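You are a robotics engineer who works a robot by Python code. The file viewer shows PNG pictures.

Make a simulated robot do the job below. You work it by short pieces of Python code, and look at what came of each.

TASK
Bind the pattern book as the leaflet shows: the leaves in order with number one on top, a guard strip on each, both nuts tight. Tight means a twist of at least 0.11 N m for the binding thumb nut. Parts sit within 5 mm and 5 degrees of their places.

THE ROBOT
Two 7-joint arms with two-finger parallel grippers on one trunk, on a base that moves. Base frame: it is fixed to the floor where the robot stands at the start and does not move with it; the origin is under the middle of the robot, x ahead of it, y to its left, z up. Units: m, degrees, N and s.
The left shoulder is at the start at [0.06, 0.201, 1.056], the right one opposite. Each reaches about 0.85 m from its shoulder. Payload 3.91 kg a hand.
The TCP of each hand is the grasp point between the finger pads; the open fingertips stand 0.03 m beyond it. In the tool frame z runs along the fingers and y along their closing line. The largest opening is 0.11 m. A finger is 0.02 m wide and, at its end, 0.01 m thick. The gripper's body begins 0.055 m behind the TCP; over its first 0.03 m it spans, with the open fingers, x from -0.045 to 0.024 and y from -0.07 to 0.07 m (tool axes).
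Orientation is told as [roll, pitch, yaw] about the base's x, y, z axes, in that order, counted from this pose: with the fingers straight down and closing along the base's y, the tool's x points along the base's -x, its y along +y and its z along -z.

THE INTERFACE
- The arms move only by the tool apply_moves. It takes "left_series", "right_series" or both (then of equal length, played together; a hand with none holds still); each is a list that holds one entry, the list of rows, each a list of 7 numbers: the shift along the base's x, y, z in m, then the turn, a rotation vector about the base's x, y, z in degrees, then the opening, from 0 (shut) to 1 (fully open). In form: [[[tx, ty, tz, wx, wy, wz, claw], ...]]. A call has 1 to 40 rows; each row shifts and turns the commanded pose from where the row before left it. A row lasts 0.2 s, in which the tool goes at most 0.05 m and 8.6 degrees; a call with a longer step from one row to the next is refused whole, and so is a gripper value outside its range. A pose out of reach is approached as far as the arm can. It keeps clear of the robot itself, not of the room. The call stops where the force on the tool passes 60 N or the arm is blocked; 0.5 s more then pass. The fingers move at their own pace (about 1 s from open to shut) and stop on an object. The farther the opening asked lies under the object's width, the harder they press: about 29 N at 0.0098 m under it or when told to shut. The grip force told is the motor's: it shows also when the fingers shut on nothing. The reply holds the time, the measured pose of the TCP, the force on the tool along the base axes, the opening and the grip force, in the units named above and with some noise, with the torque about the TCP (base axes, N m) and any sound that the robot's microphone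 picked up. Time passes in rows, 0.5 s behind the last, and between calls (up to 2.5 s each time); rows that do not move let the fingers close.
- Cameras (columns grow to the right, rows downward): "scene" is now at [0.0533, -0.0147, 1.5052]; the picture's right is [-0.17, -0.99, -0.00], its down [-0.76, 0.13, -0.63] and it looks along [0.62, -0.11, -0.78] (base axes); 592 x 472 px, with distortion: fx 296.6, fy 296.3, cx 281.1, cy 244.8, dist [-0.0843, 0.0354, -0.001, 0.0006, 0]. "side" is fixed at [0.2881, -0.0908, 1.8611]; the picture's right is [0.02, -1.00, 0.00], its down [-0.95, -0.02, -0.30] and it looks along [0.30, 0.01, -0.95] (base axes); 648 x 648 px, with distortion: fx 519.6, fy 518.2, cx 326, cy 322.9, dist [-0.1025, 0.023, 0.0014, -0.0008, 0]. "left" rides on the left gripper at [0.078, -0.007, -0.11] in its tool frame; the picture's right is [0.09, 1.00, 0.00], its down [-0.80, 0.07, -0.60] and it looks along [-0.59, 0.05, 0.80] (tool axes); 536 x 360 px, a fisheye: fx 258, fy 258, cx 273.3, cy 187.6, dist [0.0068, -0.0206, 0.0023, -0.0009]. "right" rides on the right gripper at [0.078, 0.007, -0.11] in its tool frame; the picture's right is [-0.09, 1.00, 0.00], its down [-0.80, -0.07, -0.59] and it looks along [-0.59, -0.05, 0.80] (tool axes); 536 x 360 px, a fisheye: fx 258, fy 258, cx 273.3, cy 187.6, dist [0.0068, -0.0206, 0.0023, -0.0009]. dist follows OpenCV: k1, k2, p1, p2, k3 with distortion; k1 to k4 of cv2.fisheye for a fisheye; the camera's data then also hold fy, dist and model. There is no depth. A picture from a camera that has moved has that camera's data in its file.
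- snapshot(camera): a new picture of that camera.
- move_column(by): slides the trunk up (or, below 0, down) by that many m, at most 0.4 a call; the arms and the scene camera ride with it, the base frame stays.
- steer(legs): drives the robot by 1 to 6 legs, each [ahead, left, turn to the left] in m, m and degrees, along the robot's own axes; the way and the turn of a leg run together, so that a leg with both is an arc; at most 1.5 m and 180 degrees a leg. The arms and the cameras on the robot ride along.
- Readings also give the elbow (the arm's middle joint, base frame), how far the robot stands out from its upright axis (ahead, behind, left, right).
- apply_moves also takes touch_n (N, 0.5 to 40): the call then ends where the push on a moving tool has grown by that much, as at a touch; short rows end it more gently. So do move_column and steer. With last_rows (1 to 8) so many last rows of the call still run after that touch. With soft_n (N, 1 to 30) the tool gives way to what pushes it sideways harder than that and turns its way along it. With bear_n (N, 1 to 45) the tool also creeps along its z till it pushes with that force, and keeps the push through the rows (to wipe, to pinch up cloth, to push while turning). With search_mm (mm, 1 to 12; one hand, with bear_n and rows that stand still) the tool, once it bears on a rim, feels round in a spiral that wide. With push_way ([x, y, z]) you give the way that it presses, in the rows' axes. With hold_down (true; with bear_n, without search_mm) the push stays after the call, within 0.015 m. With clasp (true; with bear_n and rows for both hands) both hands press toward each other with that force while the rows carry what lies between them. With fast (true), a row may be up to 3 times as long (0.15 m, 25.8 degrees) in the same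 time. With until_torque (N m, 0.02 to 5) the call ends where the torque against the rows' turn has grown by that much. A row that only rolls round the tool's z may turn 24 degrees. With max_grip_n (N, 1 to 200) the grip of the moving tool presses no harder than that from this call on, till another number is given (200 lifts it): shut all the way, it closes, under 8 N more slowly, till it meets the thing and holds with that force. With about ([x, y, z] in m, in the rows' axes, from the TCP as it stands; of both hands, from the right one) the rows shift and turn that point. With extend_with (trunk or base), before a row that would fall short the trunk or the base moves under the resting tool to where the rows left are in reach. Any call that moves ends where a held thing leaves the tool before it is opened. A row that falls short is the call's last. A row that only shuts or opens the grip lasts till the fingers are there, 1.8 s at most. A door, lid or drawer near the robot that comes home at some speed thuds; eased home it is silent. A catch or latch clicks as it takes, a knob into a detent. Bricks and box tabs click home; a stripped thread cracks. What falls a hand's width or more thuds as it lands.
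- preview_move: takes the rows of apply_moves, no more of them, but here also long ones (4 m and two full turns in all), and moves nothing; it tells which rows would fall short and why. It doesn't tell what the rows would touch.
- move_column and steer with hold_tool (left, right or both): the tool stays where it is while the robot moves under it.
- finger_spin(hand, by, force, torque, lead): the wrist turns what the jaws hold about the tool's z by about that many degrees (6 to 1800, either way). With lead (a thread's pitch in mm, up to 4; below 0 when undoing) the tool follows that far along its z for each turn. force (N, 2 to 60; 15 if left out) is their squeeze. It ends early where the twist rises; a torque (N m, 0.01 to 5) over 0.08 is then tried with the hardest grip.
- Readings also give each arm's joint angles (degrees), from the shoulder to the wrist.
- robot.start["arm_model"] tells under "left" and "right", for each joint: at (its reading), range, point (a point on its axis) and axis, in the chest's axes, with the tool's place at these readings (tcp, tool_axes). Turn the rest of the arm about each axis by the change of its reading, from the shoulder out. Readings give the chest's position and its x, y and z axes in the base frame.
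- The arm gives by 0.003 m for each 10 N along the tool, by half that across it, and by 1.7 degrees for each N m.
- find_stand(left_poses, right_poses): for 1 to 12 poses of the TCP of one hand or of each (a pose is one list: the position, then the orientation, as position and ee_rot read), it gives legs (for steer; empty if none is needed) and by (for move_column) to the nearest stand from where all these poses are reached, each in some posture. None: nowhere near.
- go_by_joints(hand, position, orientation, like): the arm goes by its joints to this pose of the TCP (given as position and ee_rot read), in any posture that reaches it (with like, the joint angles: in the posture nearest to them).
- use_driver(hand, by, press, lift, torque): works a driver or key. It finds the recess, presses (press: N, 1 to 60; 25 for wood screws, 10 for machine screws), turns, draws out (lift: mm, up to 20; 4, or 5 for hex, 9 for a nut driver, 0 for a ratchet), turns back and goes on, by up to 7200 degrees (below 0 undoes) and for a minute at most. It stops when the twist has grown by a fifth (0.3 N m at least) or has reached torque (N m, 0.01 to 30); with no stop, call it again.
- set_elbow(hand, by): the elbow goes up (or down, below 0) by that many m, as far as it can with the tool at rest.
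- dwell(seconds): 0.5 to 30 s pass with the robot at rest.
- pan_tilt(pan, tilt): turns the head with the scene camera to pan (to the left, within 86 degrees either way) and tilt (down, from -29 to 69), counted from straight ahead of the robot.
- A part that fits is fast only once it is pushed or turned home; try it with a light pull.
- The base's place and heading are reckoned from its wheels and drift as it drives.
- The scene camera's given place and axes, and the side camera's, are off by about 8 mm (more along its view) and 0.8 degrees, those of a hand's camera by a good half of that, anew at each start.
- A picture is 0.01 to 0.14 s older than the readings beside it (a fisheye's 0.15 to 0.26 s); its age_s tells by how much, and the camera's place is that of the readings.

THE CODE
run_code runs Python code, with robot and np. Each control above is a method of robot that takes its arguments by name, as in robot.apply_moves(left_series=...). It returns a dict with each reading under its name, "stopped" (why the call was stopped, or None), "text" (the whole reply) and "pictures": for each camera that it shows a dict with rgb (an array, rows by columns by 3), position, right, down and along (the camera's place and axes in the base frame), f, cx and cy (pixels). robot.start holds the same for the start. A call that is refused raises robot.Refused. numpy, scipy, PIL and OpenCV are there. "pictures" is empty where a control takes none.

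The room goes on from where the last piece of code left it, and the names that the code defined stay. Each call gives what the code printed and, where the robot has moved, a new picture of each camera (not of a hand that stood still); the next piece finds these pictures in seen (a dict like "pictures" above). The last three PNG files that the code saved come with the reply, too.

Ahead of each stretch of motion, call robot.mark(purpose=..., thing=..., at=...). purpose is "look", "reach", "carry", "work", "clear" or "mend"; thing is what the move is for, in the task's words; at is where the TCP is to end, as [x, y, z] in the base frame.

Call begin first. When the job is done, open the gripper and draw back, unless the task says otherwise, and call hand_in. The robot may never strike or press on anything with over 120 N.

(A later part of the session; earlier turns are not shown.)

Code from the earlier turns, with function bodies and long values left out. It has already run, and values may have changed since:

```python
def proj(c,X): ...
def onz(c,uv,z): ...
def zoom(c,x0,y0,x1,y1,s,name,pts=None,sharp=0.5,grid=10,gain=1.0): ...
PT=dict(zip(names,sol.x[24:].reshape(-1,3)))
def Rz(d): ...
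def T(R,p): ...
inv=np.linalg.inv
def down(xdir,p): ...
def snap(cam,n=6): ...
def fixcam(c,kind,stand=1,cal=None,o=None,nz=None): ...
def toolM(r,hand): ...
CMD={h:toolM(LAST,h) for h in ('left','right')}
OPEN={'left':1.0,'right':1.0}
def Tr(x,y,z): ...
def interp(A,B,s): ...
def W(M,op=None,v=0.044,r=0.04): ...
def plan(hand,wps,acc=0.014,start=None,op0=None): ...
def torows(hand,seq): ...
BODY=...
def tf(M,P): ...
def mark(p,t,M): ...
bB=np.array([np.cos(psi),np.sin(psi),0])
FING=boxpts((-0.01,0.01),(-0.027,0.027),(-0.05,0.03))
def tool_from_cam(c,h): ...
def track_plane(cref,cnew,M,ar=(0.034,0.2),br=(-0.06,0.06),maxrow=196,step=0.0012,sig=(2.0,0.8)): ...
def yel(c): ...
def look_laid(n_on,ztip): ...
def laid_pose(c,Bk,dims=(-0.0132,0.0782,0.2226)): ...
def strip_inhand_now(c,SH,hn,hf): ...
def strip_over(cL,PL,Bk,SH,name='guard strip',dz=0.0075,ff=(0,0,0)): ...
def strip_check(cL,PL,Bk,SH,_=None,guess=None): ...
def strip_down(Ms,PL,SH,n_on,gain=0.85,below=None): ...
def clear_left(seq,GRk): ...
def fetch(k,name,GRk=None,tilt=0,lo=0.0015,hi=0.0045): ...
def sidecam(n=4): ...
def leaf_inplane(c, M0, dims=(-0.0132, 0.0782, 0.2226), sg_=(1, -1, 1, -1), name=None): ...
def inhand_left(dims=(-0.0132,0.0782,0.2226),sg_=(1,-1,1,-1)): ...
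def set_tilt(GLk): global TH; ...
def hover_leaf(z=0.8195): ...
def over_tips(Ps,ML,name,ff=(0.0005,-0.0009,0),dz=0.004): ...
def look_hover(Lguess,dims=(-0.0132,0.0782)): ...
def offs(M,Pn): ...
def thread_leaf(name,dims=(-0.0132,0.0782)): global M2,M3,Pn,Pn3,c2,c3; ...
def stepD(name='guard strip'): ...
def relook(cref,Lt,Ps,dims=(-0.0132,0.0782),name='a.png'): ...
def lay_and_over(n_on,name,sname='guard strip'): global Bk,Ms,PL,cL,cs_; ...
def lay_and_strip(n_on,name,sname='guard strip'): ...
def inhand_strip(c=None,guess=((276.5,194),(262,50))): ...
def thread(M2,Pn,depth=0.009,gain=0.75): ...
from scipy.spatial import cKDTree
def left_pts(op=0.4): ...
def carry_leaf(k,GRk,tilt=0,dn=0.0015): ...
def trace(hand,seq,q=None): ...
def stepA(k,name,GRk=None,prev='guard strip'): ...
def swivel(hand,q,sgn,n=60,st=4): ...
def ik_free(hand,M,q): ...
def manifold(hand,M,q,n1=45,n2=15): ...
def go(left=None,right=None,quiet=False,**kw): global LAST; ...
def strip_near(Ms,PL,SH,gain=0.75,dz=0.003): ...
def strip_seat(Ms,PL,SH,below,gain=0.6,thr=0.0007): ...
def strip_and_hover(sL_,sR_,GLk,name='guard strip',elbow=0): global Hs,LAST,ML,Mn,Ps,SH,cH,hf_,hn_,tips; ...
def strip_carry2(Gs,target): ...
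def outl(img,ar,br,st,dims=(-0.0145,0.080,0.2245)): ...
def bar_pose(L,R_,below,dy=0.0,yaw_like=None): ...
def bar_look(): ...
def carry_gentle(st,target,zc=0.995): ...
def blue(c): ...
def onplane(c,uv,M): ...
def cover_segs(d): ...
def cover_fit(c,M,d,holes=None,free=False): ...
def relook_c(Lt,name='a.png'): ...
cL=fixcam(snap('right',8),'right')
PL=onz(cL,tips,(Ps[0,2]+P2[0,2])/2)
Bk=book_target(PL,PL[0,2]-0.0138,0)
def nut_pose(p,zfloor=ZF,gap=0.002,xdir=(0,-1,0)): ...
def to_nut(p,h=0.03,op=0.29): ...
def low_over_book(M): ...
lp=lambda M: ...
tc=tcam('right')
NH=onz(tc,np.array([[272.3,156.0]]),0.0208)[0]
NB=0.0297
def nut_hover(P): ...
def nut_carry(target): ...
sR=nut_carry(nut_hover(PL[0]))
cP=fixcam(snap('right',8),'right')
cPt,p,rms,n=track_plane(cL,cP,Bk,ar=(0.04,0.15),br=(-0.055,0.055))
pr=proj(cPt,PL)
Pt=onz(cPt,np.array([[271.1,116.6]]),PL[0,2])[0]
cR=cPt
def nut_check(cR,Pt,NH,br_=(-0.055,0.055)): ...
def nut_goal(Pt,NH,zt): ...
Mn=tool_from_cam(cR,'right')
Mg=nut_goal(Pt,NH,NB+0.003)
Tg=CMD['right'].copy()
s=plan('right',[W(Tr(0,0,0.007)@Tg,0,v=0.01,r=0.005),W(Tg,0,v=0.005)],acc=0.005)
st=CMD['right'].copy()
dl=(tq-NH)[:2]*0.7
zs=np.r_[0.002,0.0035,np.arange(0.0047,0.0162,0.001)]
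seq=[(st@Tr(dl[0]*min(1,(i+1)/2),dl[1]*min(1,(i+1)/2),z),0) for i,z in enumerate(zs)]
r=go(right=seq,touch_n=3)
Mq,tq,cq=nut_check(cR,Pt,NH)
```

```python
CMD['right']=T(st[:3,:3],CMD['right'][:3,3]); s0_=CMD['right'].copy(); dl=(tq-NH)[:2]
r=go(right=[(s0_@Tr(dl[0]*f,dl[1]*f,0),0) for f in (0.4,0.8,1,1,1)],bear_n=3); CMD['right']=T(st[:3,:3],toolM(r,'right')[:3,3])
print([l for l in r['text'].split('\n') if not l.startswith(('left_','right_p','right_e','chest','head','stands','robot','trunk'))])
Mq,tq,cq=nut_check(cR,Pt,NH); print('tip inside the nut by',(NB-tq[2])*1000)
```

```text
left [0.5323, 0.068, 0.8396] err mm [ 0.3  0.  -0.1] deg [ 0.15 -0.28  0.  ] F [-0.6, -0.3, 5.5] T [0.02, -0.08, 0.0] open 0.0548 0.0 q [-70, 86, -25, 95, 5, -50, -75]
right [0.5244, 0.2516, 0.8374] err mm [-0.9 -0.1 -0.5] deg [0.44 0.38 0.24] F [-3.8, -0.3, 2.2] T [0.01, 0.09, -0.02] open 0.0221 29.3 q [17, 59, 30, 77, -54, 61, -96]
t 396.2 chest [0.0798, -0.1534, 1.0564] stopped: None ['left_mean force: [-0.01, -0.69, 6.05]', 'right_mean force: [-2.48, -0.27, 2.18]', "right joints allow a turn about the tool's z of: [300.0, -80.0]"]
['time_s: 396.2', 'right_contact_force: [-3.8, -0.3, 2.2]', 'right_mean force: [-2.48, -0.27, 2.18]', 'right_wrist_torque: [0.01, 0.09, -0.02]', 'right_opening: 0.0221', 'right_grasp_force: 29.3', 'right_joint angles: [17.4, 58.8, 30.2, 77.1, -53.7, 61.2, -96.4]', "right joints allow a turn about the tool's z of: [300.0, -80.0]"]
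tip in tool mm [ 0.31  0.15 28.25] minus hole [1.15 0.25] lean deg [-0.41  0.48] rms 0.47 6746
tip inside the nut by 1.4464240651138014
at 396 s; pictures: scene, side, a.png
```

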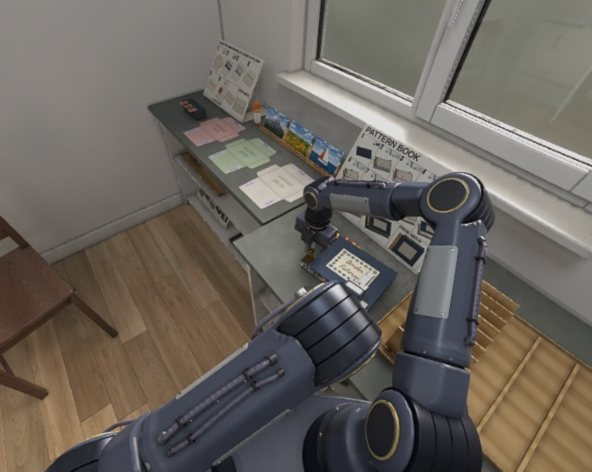

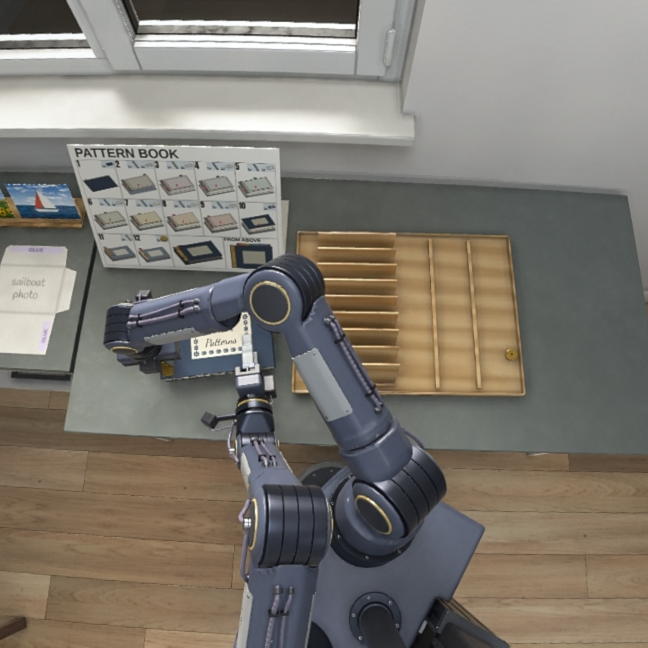

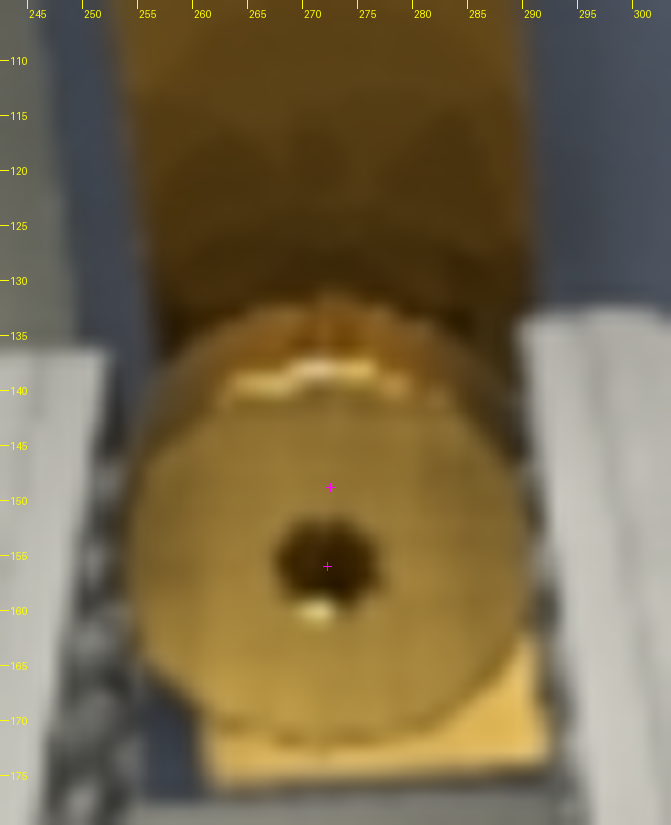

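```python
def brief(r): print([l for l in r['text'].split('\n') if not l.startswith(('left_','right_e','right_g','chest','head','stands','robot','trunk','left j'))])
mark('work','first thumb nut',Tr(0,0,-0.011)@CMD['right'])
s0_=CMD['right']@Tr(-0.0006,0,0); Rzt=lambda d:T(Rz(d),[0,0,0])
seq=[(s0_,0)]+[(s0_@Rzt(d),0) for d in (8,24,45,67,90,112,135,156,172,180,180)]
r=go(right=seq,bear_n=3,quiet=True); brief(r); CMD['right']=T(seq[-1][0][:3,:3],toolM(r,'right')[:3,3])
c=fixcam(snap('right',6),'right'); zoom(c,243,105,304,180,11,'a.png',pts=proj(tc,[NH]),grid=5,sharp=0)
```

```text
['time_s: 399.0', 'right_position: [0.5239, 0.2497, 0.8326]', 'right_contact_force: [-2.8, 0.5, 2.4]', 'right_wrist_torque: [0.02, -0.03, 0.02]', 'right_opening: 0.0221', 'right_joint angles: [-4.9, 55.9, -8.3, 76.7, -17.6, 49.1, 64.1]', "right joints allow a turn about the tool's z of: [100.0, -260.0]"]
at 399 s; pictures: scene, right, side, a.png
```

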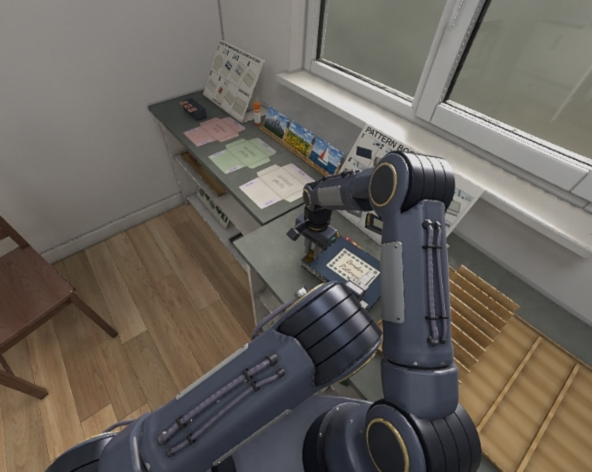

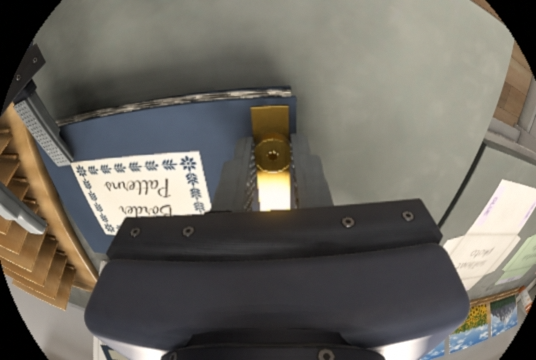

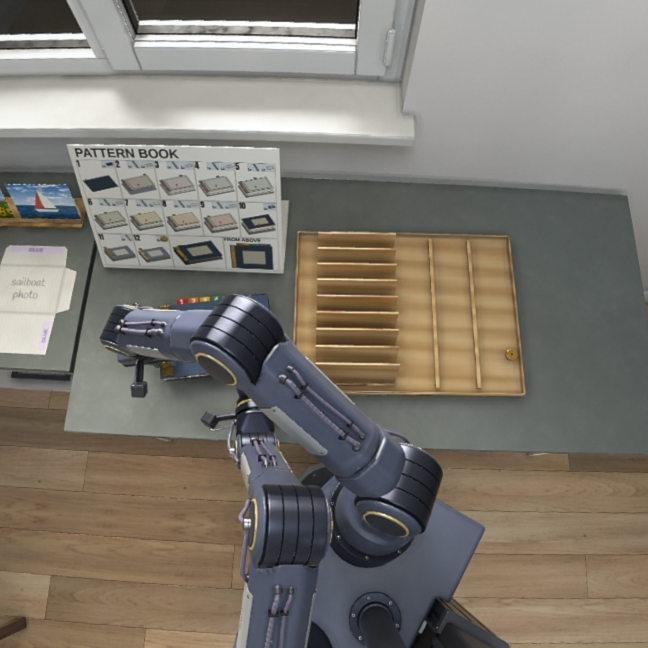

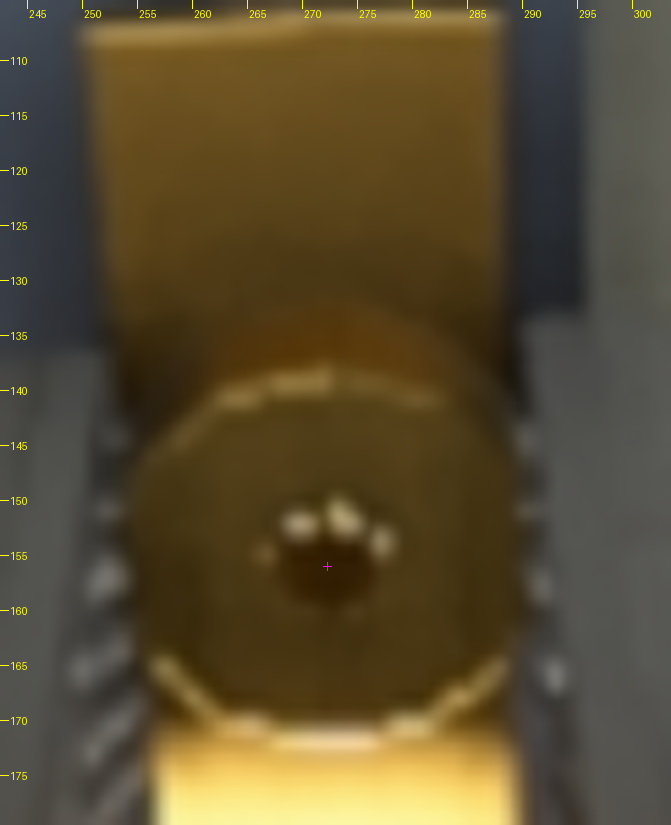

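```python
Mq,tq,cq=nut_check(cR,Pt,NH); print(Mq.round(4)); cq180=cq
zoom(cq,40,80,320,260,4,'b.png',pts=proj(cq,tf(Bk,np.array([[0.0529,-0.0461,0],[0.187,-0.0461,0],[-0.0152,-0.0809,0],[0.012,-0.0775,0.003],[-0.012,-0.0775,0.003]]))))
```

```text
tip in tool mm [ 1.18  0.3  21.96] minus hole [2.02 0.39] lean deg [-0.1  -0.07] rms 0.78 2923
[[-0.9803 -0.1975 -0.0017  0.5258]
 [-0.1975  0.9803 -0.0012  0.2509]
 [ 0.0019 -0.0009 -1.      0.8319]
 [ 0.      0.      0.      1.    ]]
at 399 s; pictures: a.png, b.png
```

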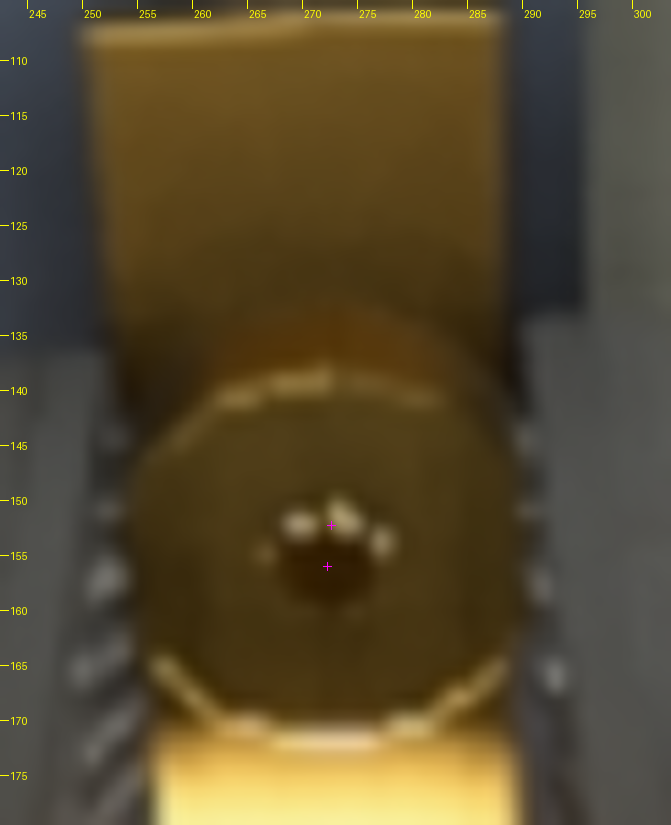

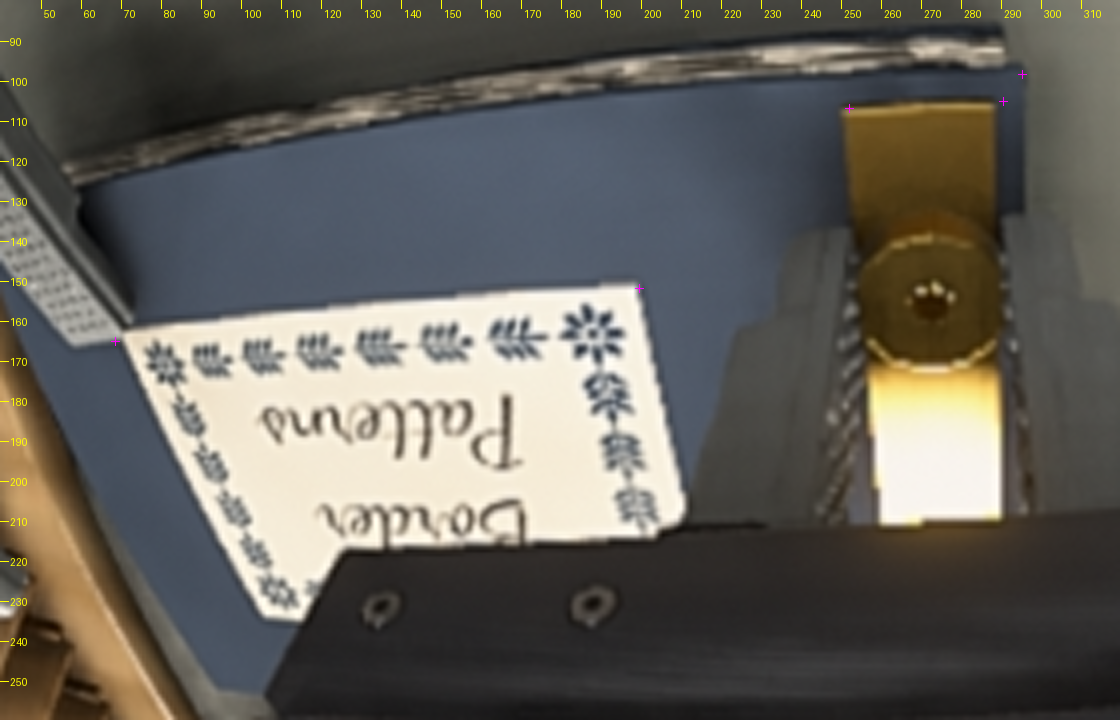

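```python
r=robot.finger_spin(hand='right',by=720,force=15,torque=0.17,lead=0.8); LAST=r; print(r['text'])
CMD['right']=toolM(r,'right'); OPEN['right']=r['right_opening']/0.11
Mq,tq,cq=nut_check(cR,Pt,NH)
```

```text
time_s: 446.4
left_position: [0.5344, 0.0698, 0.8402]
left_ee_rot: [70.9, -0.1, -80.1]
left_contact_force: [-0.1, 0.3, 5.7]
left_mean force: [0.08, -0.1, 5.93]
left_still pressing with: 6
left_wrist_torque: [0.06, -0.08, -0.06]
left_opening: 0.0548
left_grasp_force: 0.1
left_joint angles: [-70.6, 85.4, -24.8, 95.2, 5.3, -49.7, -74.6]
left_elbow: [0.2368, -0.0486, 1.1921]
right_position: [0.5237, 0.2499, 0.8322]
right_ee_rot: [-0.9, 0.5, 10.6]
right_contact_force: [-0.4, -0.5, 0.3]
right_mean force: [0.13, -0.2, -0.06]
right_wrist_torque: [0.01, -0.01, 0.01]
right_opening: 0.0359
right_grasp_force: 0.0
right_joint angles: [-2.1, 56.1, -3.3, 75.8, -22.6, 51.4, 65.7]
right_elbow: [0.4663, 0.02, 1.2357]
trunk travel left (down, up): [-0.501, 0.089]
robot x, y, heading: [0.0781, -0.1527, 61.2]
stands out: [0.632, 0.287, 0.29, 0.329]
chest position: [0.0801, -0.1531, 1.0559]
chest axes: [[0.4824, 0.876, -0.0018], [-0.876, 0.4824, 0.0011], [0.0018, 0.0011, 1.0]]
head pan, tilt: [-9.6, 50.8]
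fingers rolled: 720.0
strokes: 5
tip in tool mm [ 0.45  0.13 22.58] minus hole [1.28 0.23] lean deg [-0.25 -0.58] rms 1.23 3168
at 446 s; pictures: scene, right, side, a.png
```

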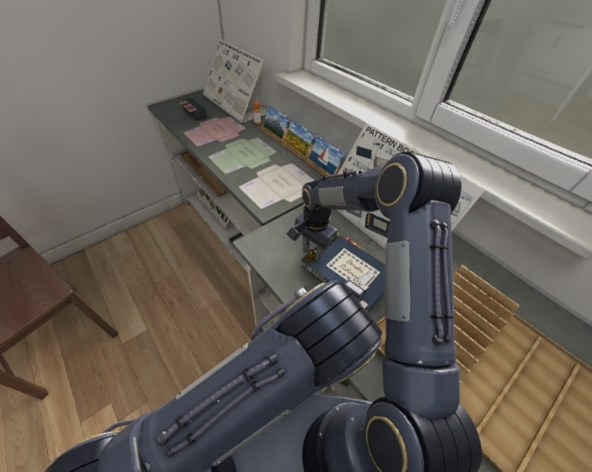

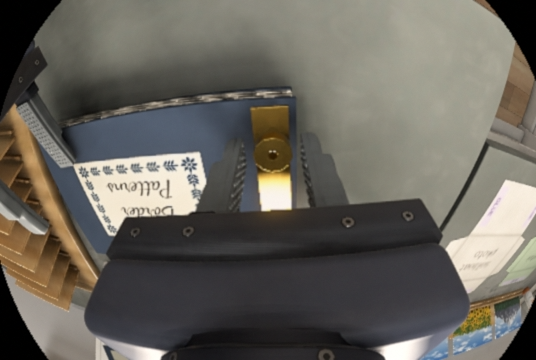

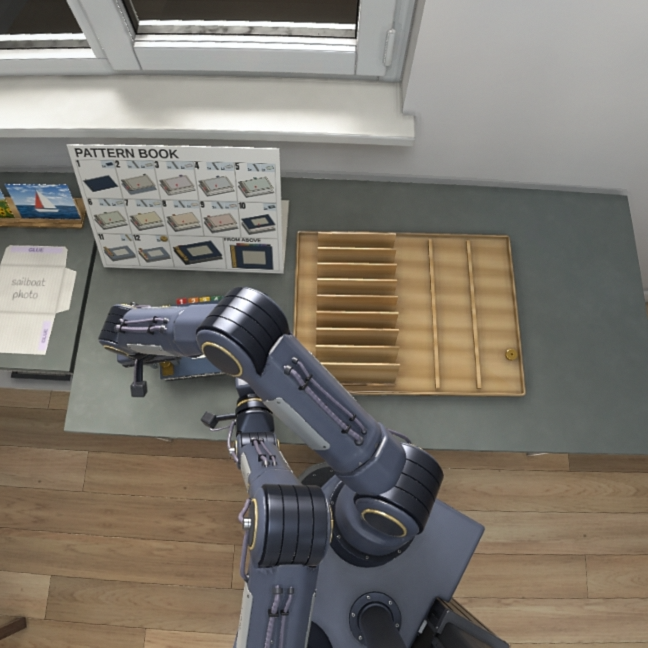

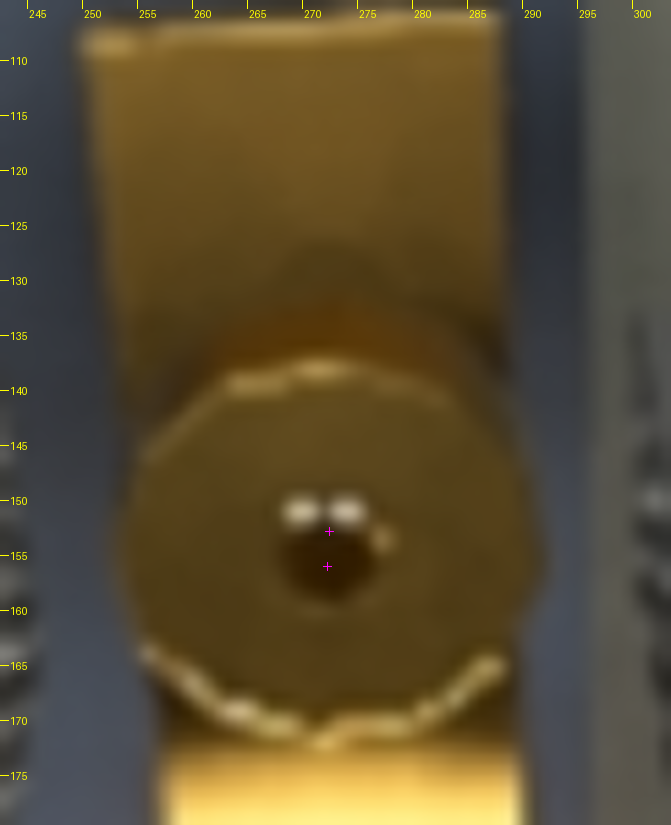

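```python
import datetime; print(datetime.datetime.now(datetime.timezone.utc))
r=robot.finger_spin(hand='right',by=1500,force=15,torque=0.17,lead=0.9); LAST=r; brief(r)
CMD['right']=toolM(r,'right'); OPEN['right']=r['right_opening']/0.11
Mq,tq,cq=nut_check(cR,Pt,NH); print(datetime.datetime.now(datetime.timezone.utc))
```

```text
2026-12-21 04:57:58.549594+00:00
['time_s: 493.5', 'right_position: [0.5264, 0.2495, 0.8315]', 'right_contact_force: [-0.5, -1.4, 0.3]', 'right_mean force: [-0.17, 0.17, -0.24]', 'right_wrist_torque: [-0.01, 0.01, 0.01]', 'right_opening: 0.0356', 'right_joint angles: [-8.9, 57.3, -15.4, 75.2, -9.5, 50.2, 107.2]', 'fingers rolled: 604.0', 'strokes: 6', 'stopped: the twist at the wrist rose to the torque asked for']
code47:10: RuntimeWarning: Mean of empty slice.
  k=np.linalg.norm(cref['position']-X.mean(0))/np.linalg.norm(cnew['position']-X.mean(0))
numpy/_core/_methods.py:136: RuntimeWarning: invalid value encountered in divide
  ret = um.true_divide(
Traceback (most recent call last):
  File "code144", line 3, in nut_check
    c=fixcam(snap('right',6),'right'); c,p,rms,n=track_plane(cR,c,Bk,ar=(0.04,0.15),br=br_); M=tool_from_cam(c,'right'); t=tf(inv(M),[Pt])[0]
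                                                 ~~~~~~~~~~~^^^^^^^^^^^^^^^^^^^^^^^^^^^^^^^
  File "code47", line 11, in track_plane
    g1=hp(cref,1);g2=hp(cnew,k); uv=proj(cref,X); I1=map_coordinates(g1,uv.T[::-1],order=1)
                     ~~^^^^^^^^
  File "code47", line 9, in <lambda>
    hp=lambda c_,k:(lambda g:cv2.GaussianBlur(g,(0,0),sg_*k)/cv2.GaussianBlur(g,(0,0),10*k))(c_['f32'].min(2).astype(np.float32)+20)
                   ~~~~~~~~~~~~~~~~~~~~~~~~~~~~~~~~~~~~~~~~~~~~~~~~~~~~~~~~~~~~~~~~~~~~~~~~~^^^^^^^^^^^^^^^^^^^^^^^^^^^^^^^^^^^^^^^^
  File "code47", line 9, in <lambda>
    hp=lambda c_,k:(lambda g:cv2.GaussianBlur(g,(0,0),sg_*k)/cv2.GaussianBlur(g,(0,0),10*k))(c_['f32'].min(2).astype(np.float32)+20)
                             ~~~~~~~~~~~~~~~~^^^^^^^^^^^^^^^
cv2.error: OpenCV(4.12.0) /io/opencv/modules/imgproc/src/smooth.dispatch.cpp:293: error: (-215:Assertion failed) ksize.width > 0 && ksize.width % 2 == 1 && ksize.height > 0 && ksize.height % 2 == 1 in function 'createGaussianKernels'
at 494 s; pictures: scene, right, side
```

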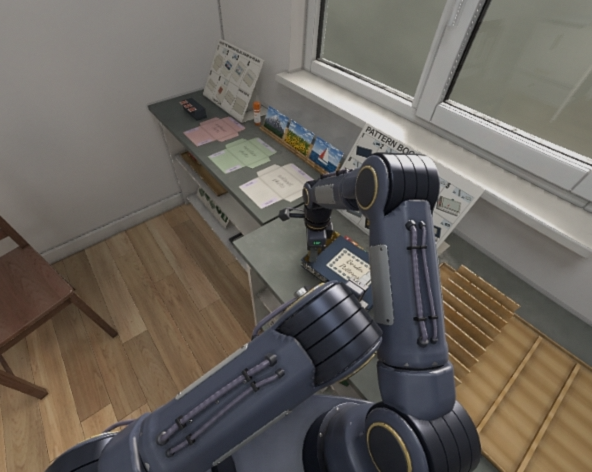

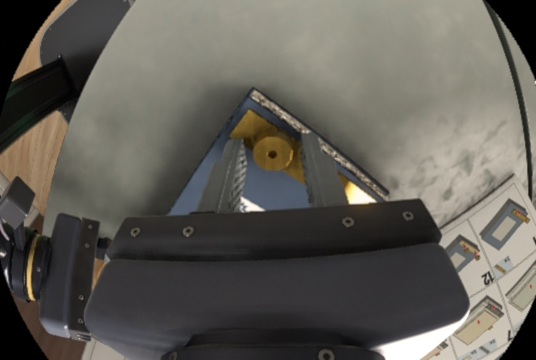

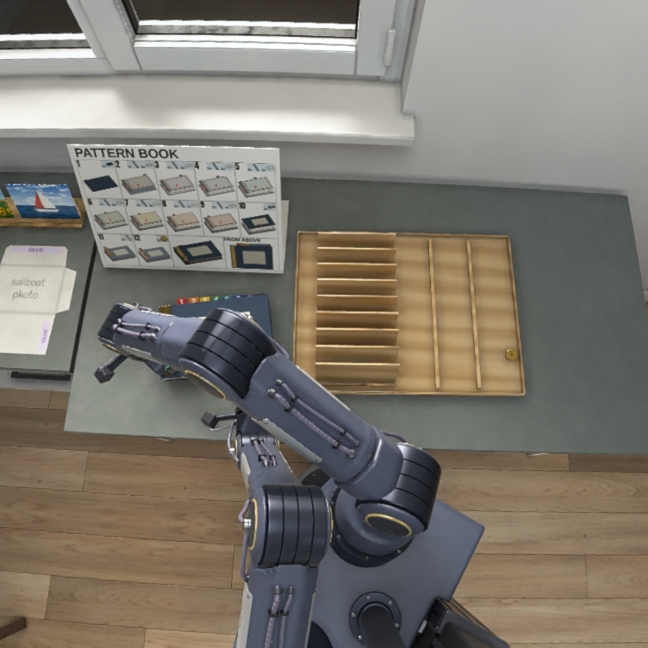

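```python
print(LAST['text'])
c=fixcam(snap('right',10),'right'); zoom(c,220,80,330,200,9,'a.png',grid=10,sharp=0.3,gain=1.5); c_t1=c
zoom(c,250,125,296,178,18,'b.png',grid=5,sharp=0.0,gain=1.8)
```

```text
time_s: 493.5
left_position: [0.5344, 0.0697, 0.8402]
left_ee_rot: [70.9, -0.1, -80.1]
left_contact_force: [0.1, 0.3, 5.4]
left_mean force: [-0.3, 0.01, 6.01]
left_still pressing with: 6
left_wrist_torque: [0.05, -0.08, -0.02]
left_opening: 0.0548
left_grasp_force: 0.2
left_joint angles: [-70.6, 85.3, -24.8, 95.3, 5.3, -49.6, -74.6]
left_elbow: [0.2395, -0.046, 1.1911]
right_position: [0.5264, 0.2495, 0.8315]
right_ee_rot: [-1.3, -0.3, -39.3]
right_contact_force: [-0.5, -1.4, 0.3]
right_mean force: [-0.17, 0.17, -0.24]
right_wrist_torque: [-0.01, 0.01, 0.01]
right_opening: 0.0356
right_grasp_force: 0.1
right_joint angles: [-8.9, 57.3, -15.4, 75.2, -9.5, 50.2, 107.2]
right_elbow: [0.4379, 0.0387, 1.2432]
trunk travel left (down, up): [-0.5, 0.09]
robot x, y, heading: [0.0781, -0.1527, 61.2]
stands out: [0.634, 0.287, 0.29, 0.329]
chest position: [0.0808, -0.1535, 1.056]
chest axes: [[0.4824, 0.8759, -0.0018], [-0.8759, 0.4824, 0.001], [0.0018, 0.0011, 1.0]]
head pan, tilt: [-9.6, 50.8]
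fingers rolled: 604.0
strokes: 6
stopped: the twist at the wrist rose to the torque asked for
at 494 s; pictures: a.png, b.png
```

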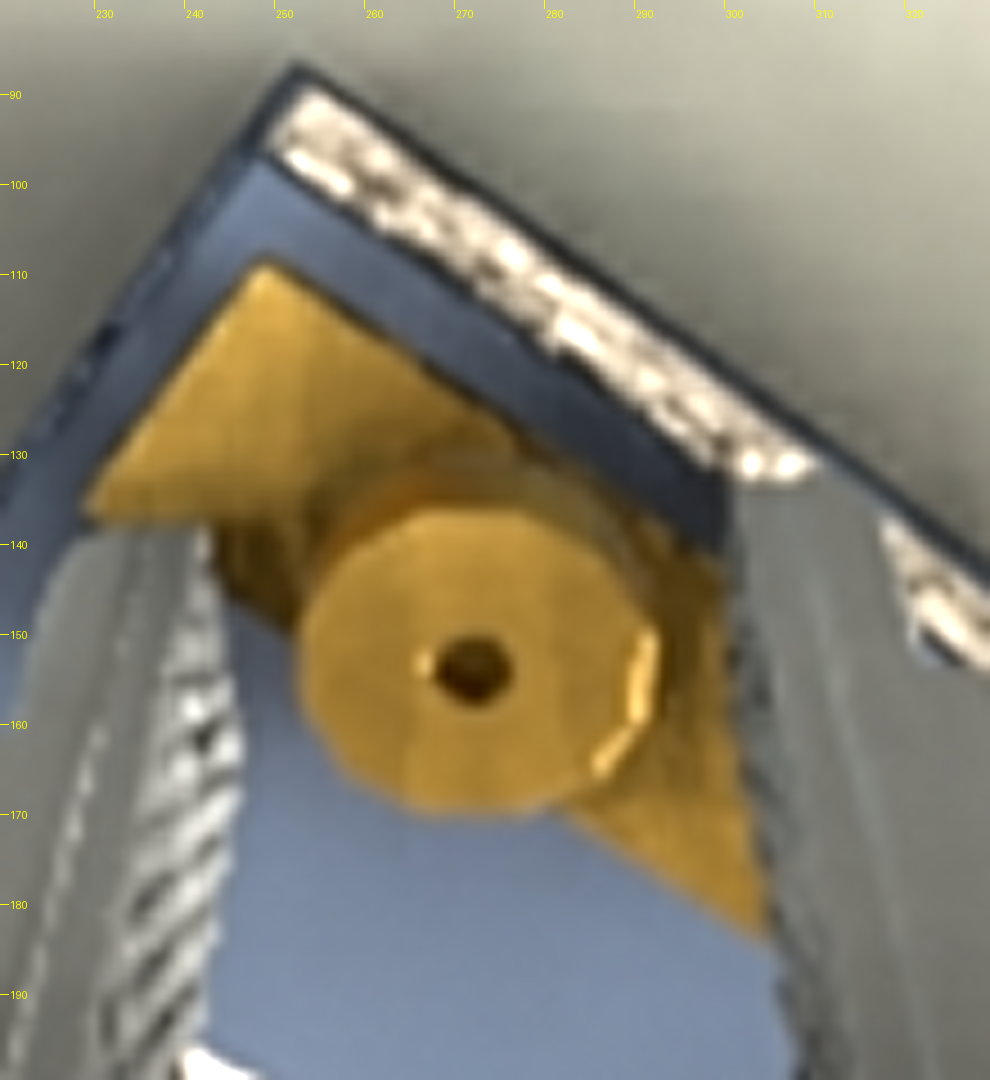

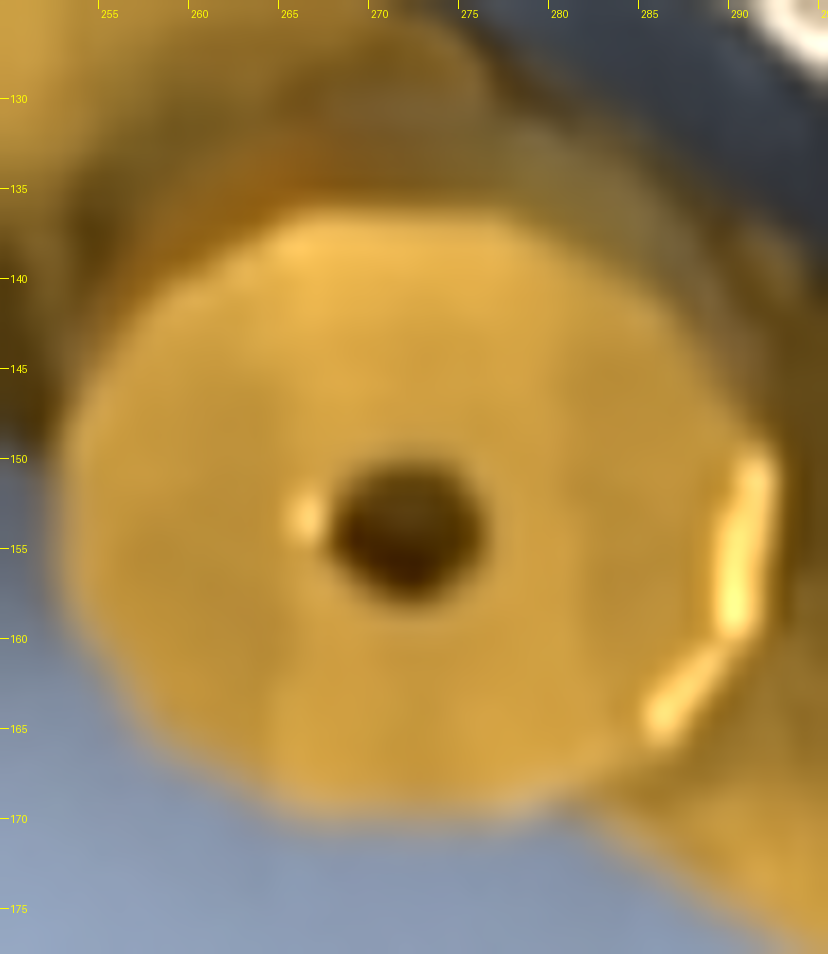

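```python
st=CMD['right'].copy(); opn=OPEN['right']; Gn=nut_pose(PT['nutB'],xdir=(0,1,0))
up1=Tr(0,0,0.03)@st; up_=T(Rz(-8)@down(st[:3,0]*[1,1,0]/np.linalg.norm(st[:2,0]),[0,0,0])[:3,:3],[st[0,3]+0.01,st[1,3],0.94]); ov=Gn.copy(); ov[2,3]=0.935
m1=interp(up_,ov,0.25); m1[:3,3]=[0.655,0.14,0.955]; m2=interp(up_,ov,0.55); m2[:3,3]=[0.67,-0.1,0.95]
sR=plan('right',[W(up1,opn,v=0.02,r=0.01),W(up_,opn,v=0.04,r=0.05),W(m1,opn,r=0.08),W(m2,opn,r=0.12),W(ov,opn,r=0.06),W(Tr(0,0,0.028)@Gn,opn,v=0.035)])
lpts=cKDTree(lp(toolM(LAST,'left'))); print(len(sR),'hands apart',min(lpts.query(tf(M,np.r_[BODY,FING]))[0].min() for M,_ in sR),min(M[2,3]-0.03 for M,_ in sR if -0.3<M[1,3]<0))
p_=robot.preview_move(right_series=[torows('right',sR)]); print(p_['text'])
```

```text
28 hands apart 0.06259559707160452 0.9130692821107382
every row is in reach
at 494 s; pictures: scene, side
```

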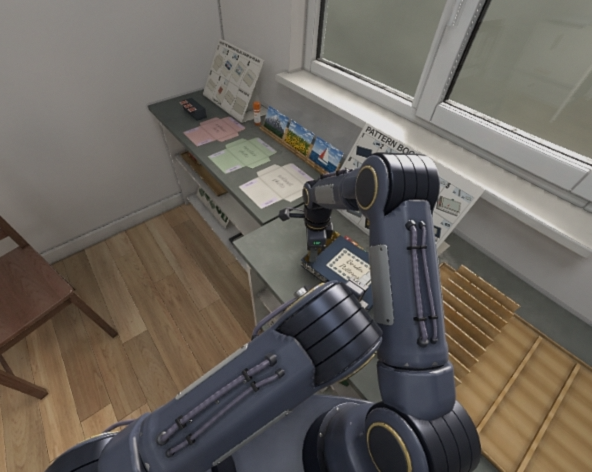

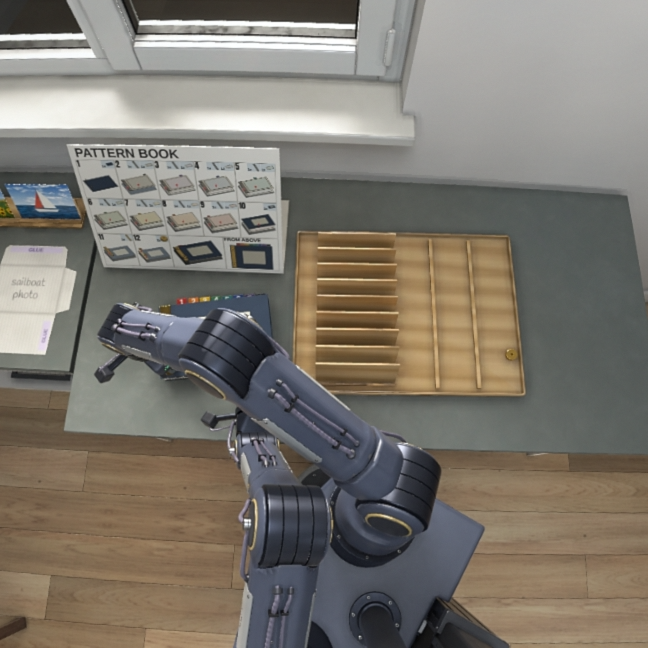

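```python
mark('reach','second thumb nut',sR[-1][0]); r=go(right=sR+[sR[-1]]); print(r['right_elbow'])
cN=fixcam(snap('right',8),'right'); p=proj(cN,[np.r_[PT['nutB'][:2],0.7795]])[0]; zoom(cN,p[0]-30,p[1]-30,p[0]+31,p[1]+36,14,'a.png',pts=[p],grid=5,sharp=0,gain=1.3)
s1=sidecam(); zoom(s1,150,285,290,390,7,'b.png')
```

```text
left [0.5343, 0.0697, 0.8403] err mm [2.3 1.7 0.6] deg [ 0.25 -0.26  0.  ] F [0.6, 0.9, 5.7] T [0.1, -0.11, -0.04] open 0.0548 0.1 q [-70, 85, -25, 95, 5, -50, -74]
right [0.5696, -0.4875, 0.8266] err mm [-0.7  1.3  0.3] deg [-0.1 -0.1  0.2] F [-0.2, 0.2, 0.0] T [-0.02, 0.02, -0.01] open 0.0356 0.1 q [77, 31, -40, 103, 43, 40, 11]
t 499.5 chest [0.0813, -0.1554, 1.0555] stopped: None ["right joints allow a turn about the tool's z of: [180.0, -230.0]"]
[0.5277, -0.2871, 1.2742]
at 500 s; pictures: scene, right, side, a.png, b.png
```

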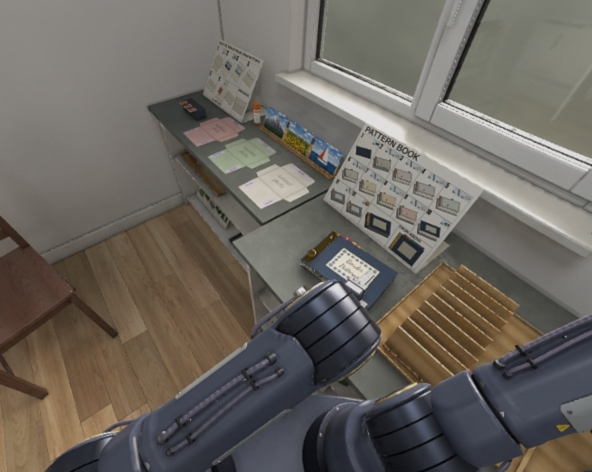

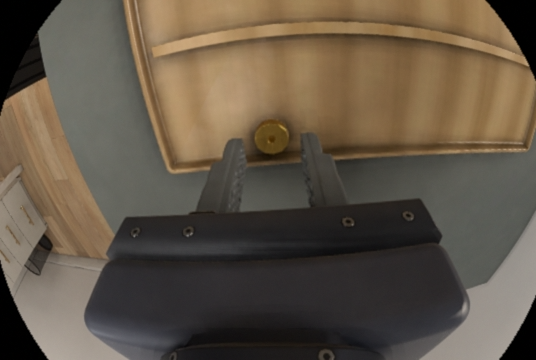

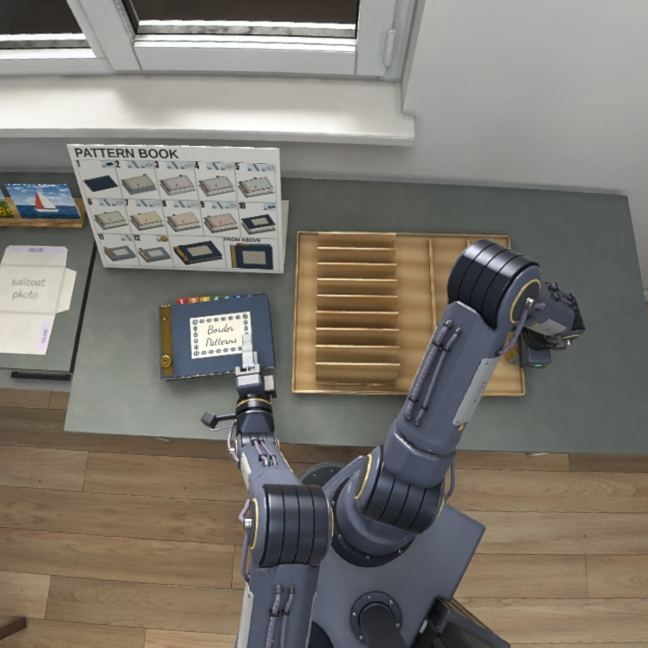

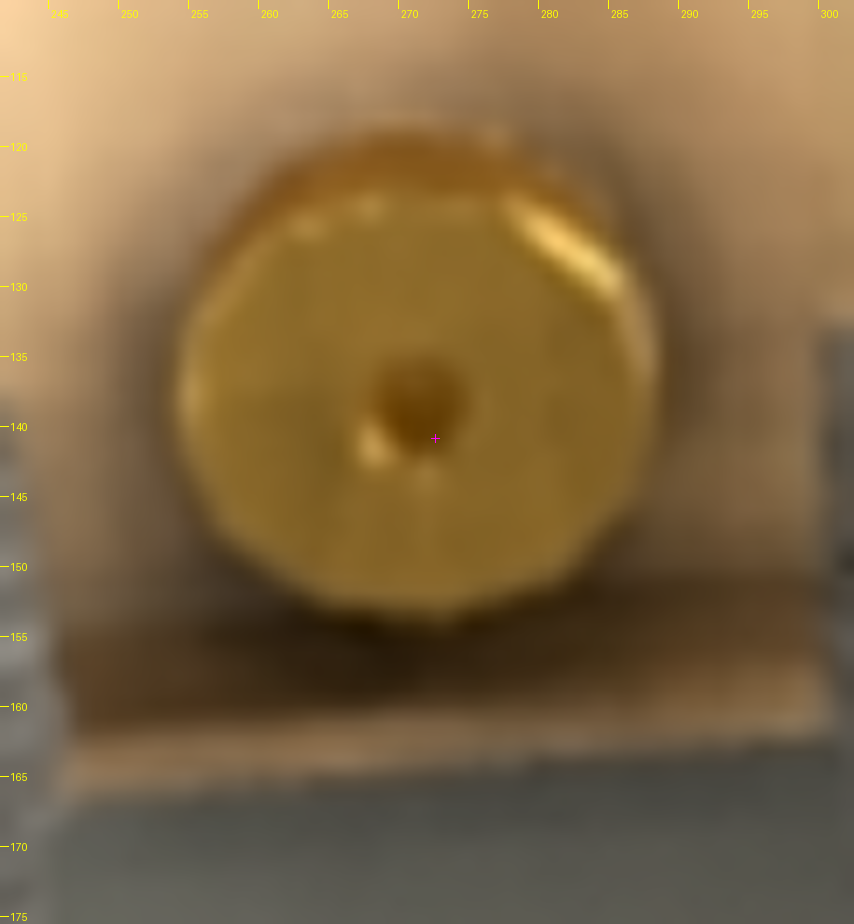

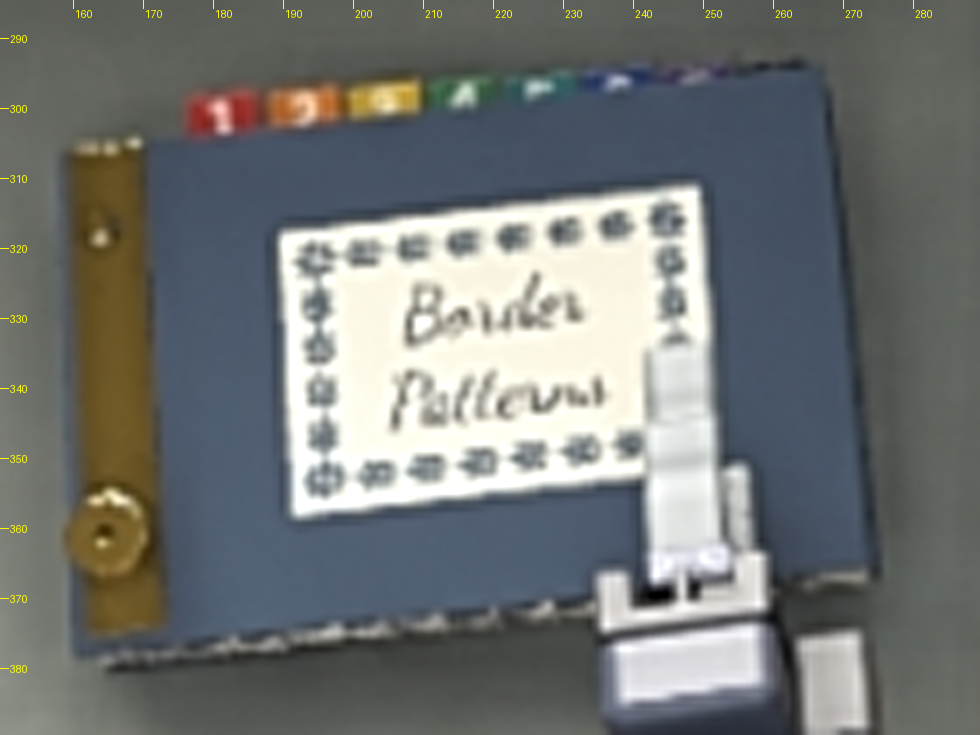

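```python
pt=onz(tc,np.array([[271.4,138.7]]),0.0473)[0]; print(pt)
Gn=CMD['right']@Tr(pt[0]-0.0005,pt[1],0.0283)
s=plan('right',[W(Tr(0,0,0.013)@Gn,opn,v=0.012,r=0.004),W(Tr(0,0,0.002)@Gn,opn,v=0.007)],acc=0.006); r=go(right=s)
cN2=fixcam(snap('right',8),'right'); zoom(cN2,243,124,304,190,14,'a.png',grid=5,sharp=0,gain=1.5,pts=proj(tc,[[0.0005,0,0.0207]]))
```

```text
[-0.0014 -0.0009  0.0473]
left [0.5344, 0.0696, 0.8403] err mm [2.4 1.6 0.6] deg [ 0.25 -0.26  0.  ] F [0.1, 0.3, 5.0] T [0.05, -0.06, 0.01] open 0.0548 0.0 q [-70, 85, -25, 95, 5, -50, -74]
right [0.568, -0.4883, 0.7995] err mm [-1.4  2.4 -0.5] deg [-0.1 -0.2  0.2] F [-0.1, -0.4, 0.7] T [-0.01, 0.0, 0.03] open 0.0356 0.0 q [80, 35, -37, 103, 47, 37, 8]
t 500.9 chest [0.0813, -0.1554, 1.0555] stopped: None ["right joints allow a turn about the tool's z of: [180.0, -230.0]"]
at 501 s; pictures: scene, right, side, a.png
```

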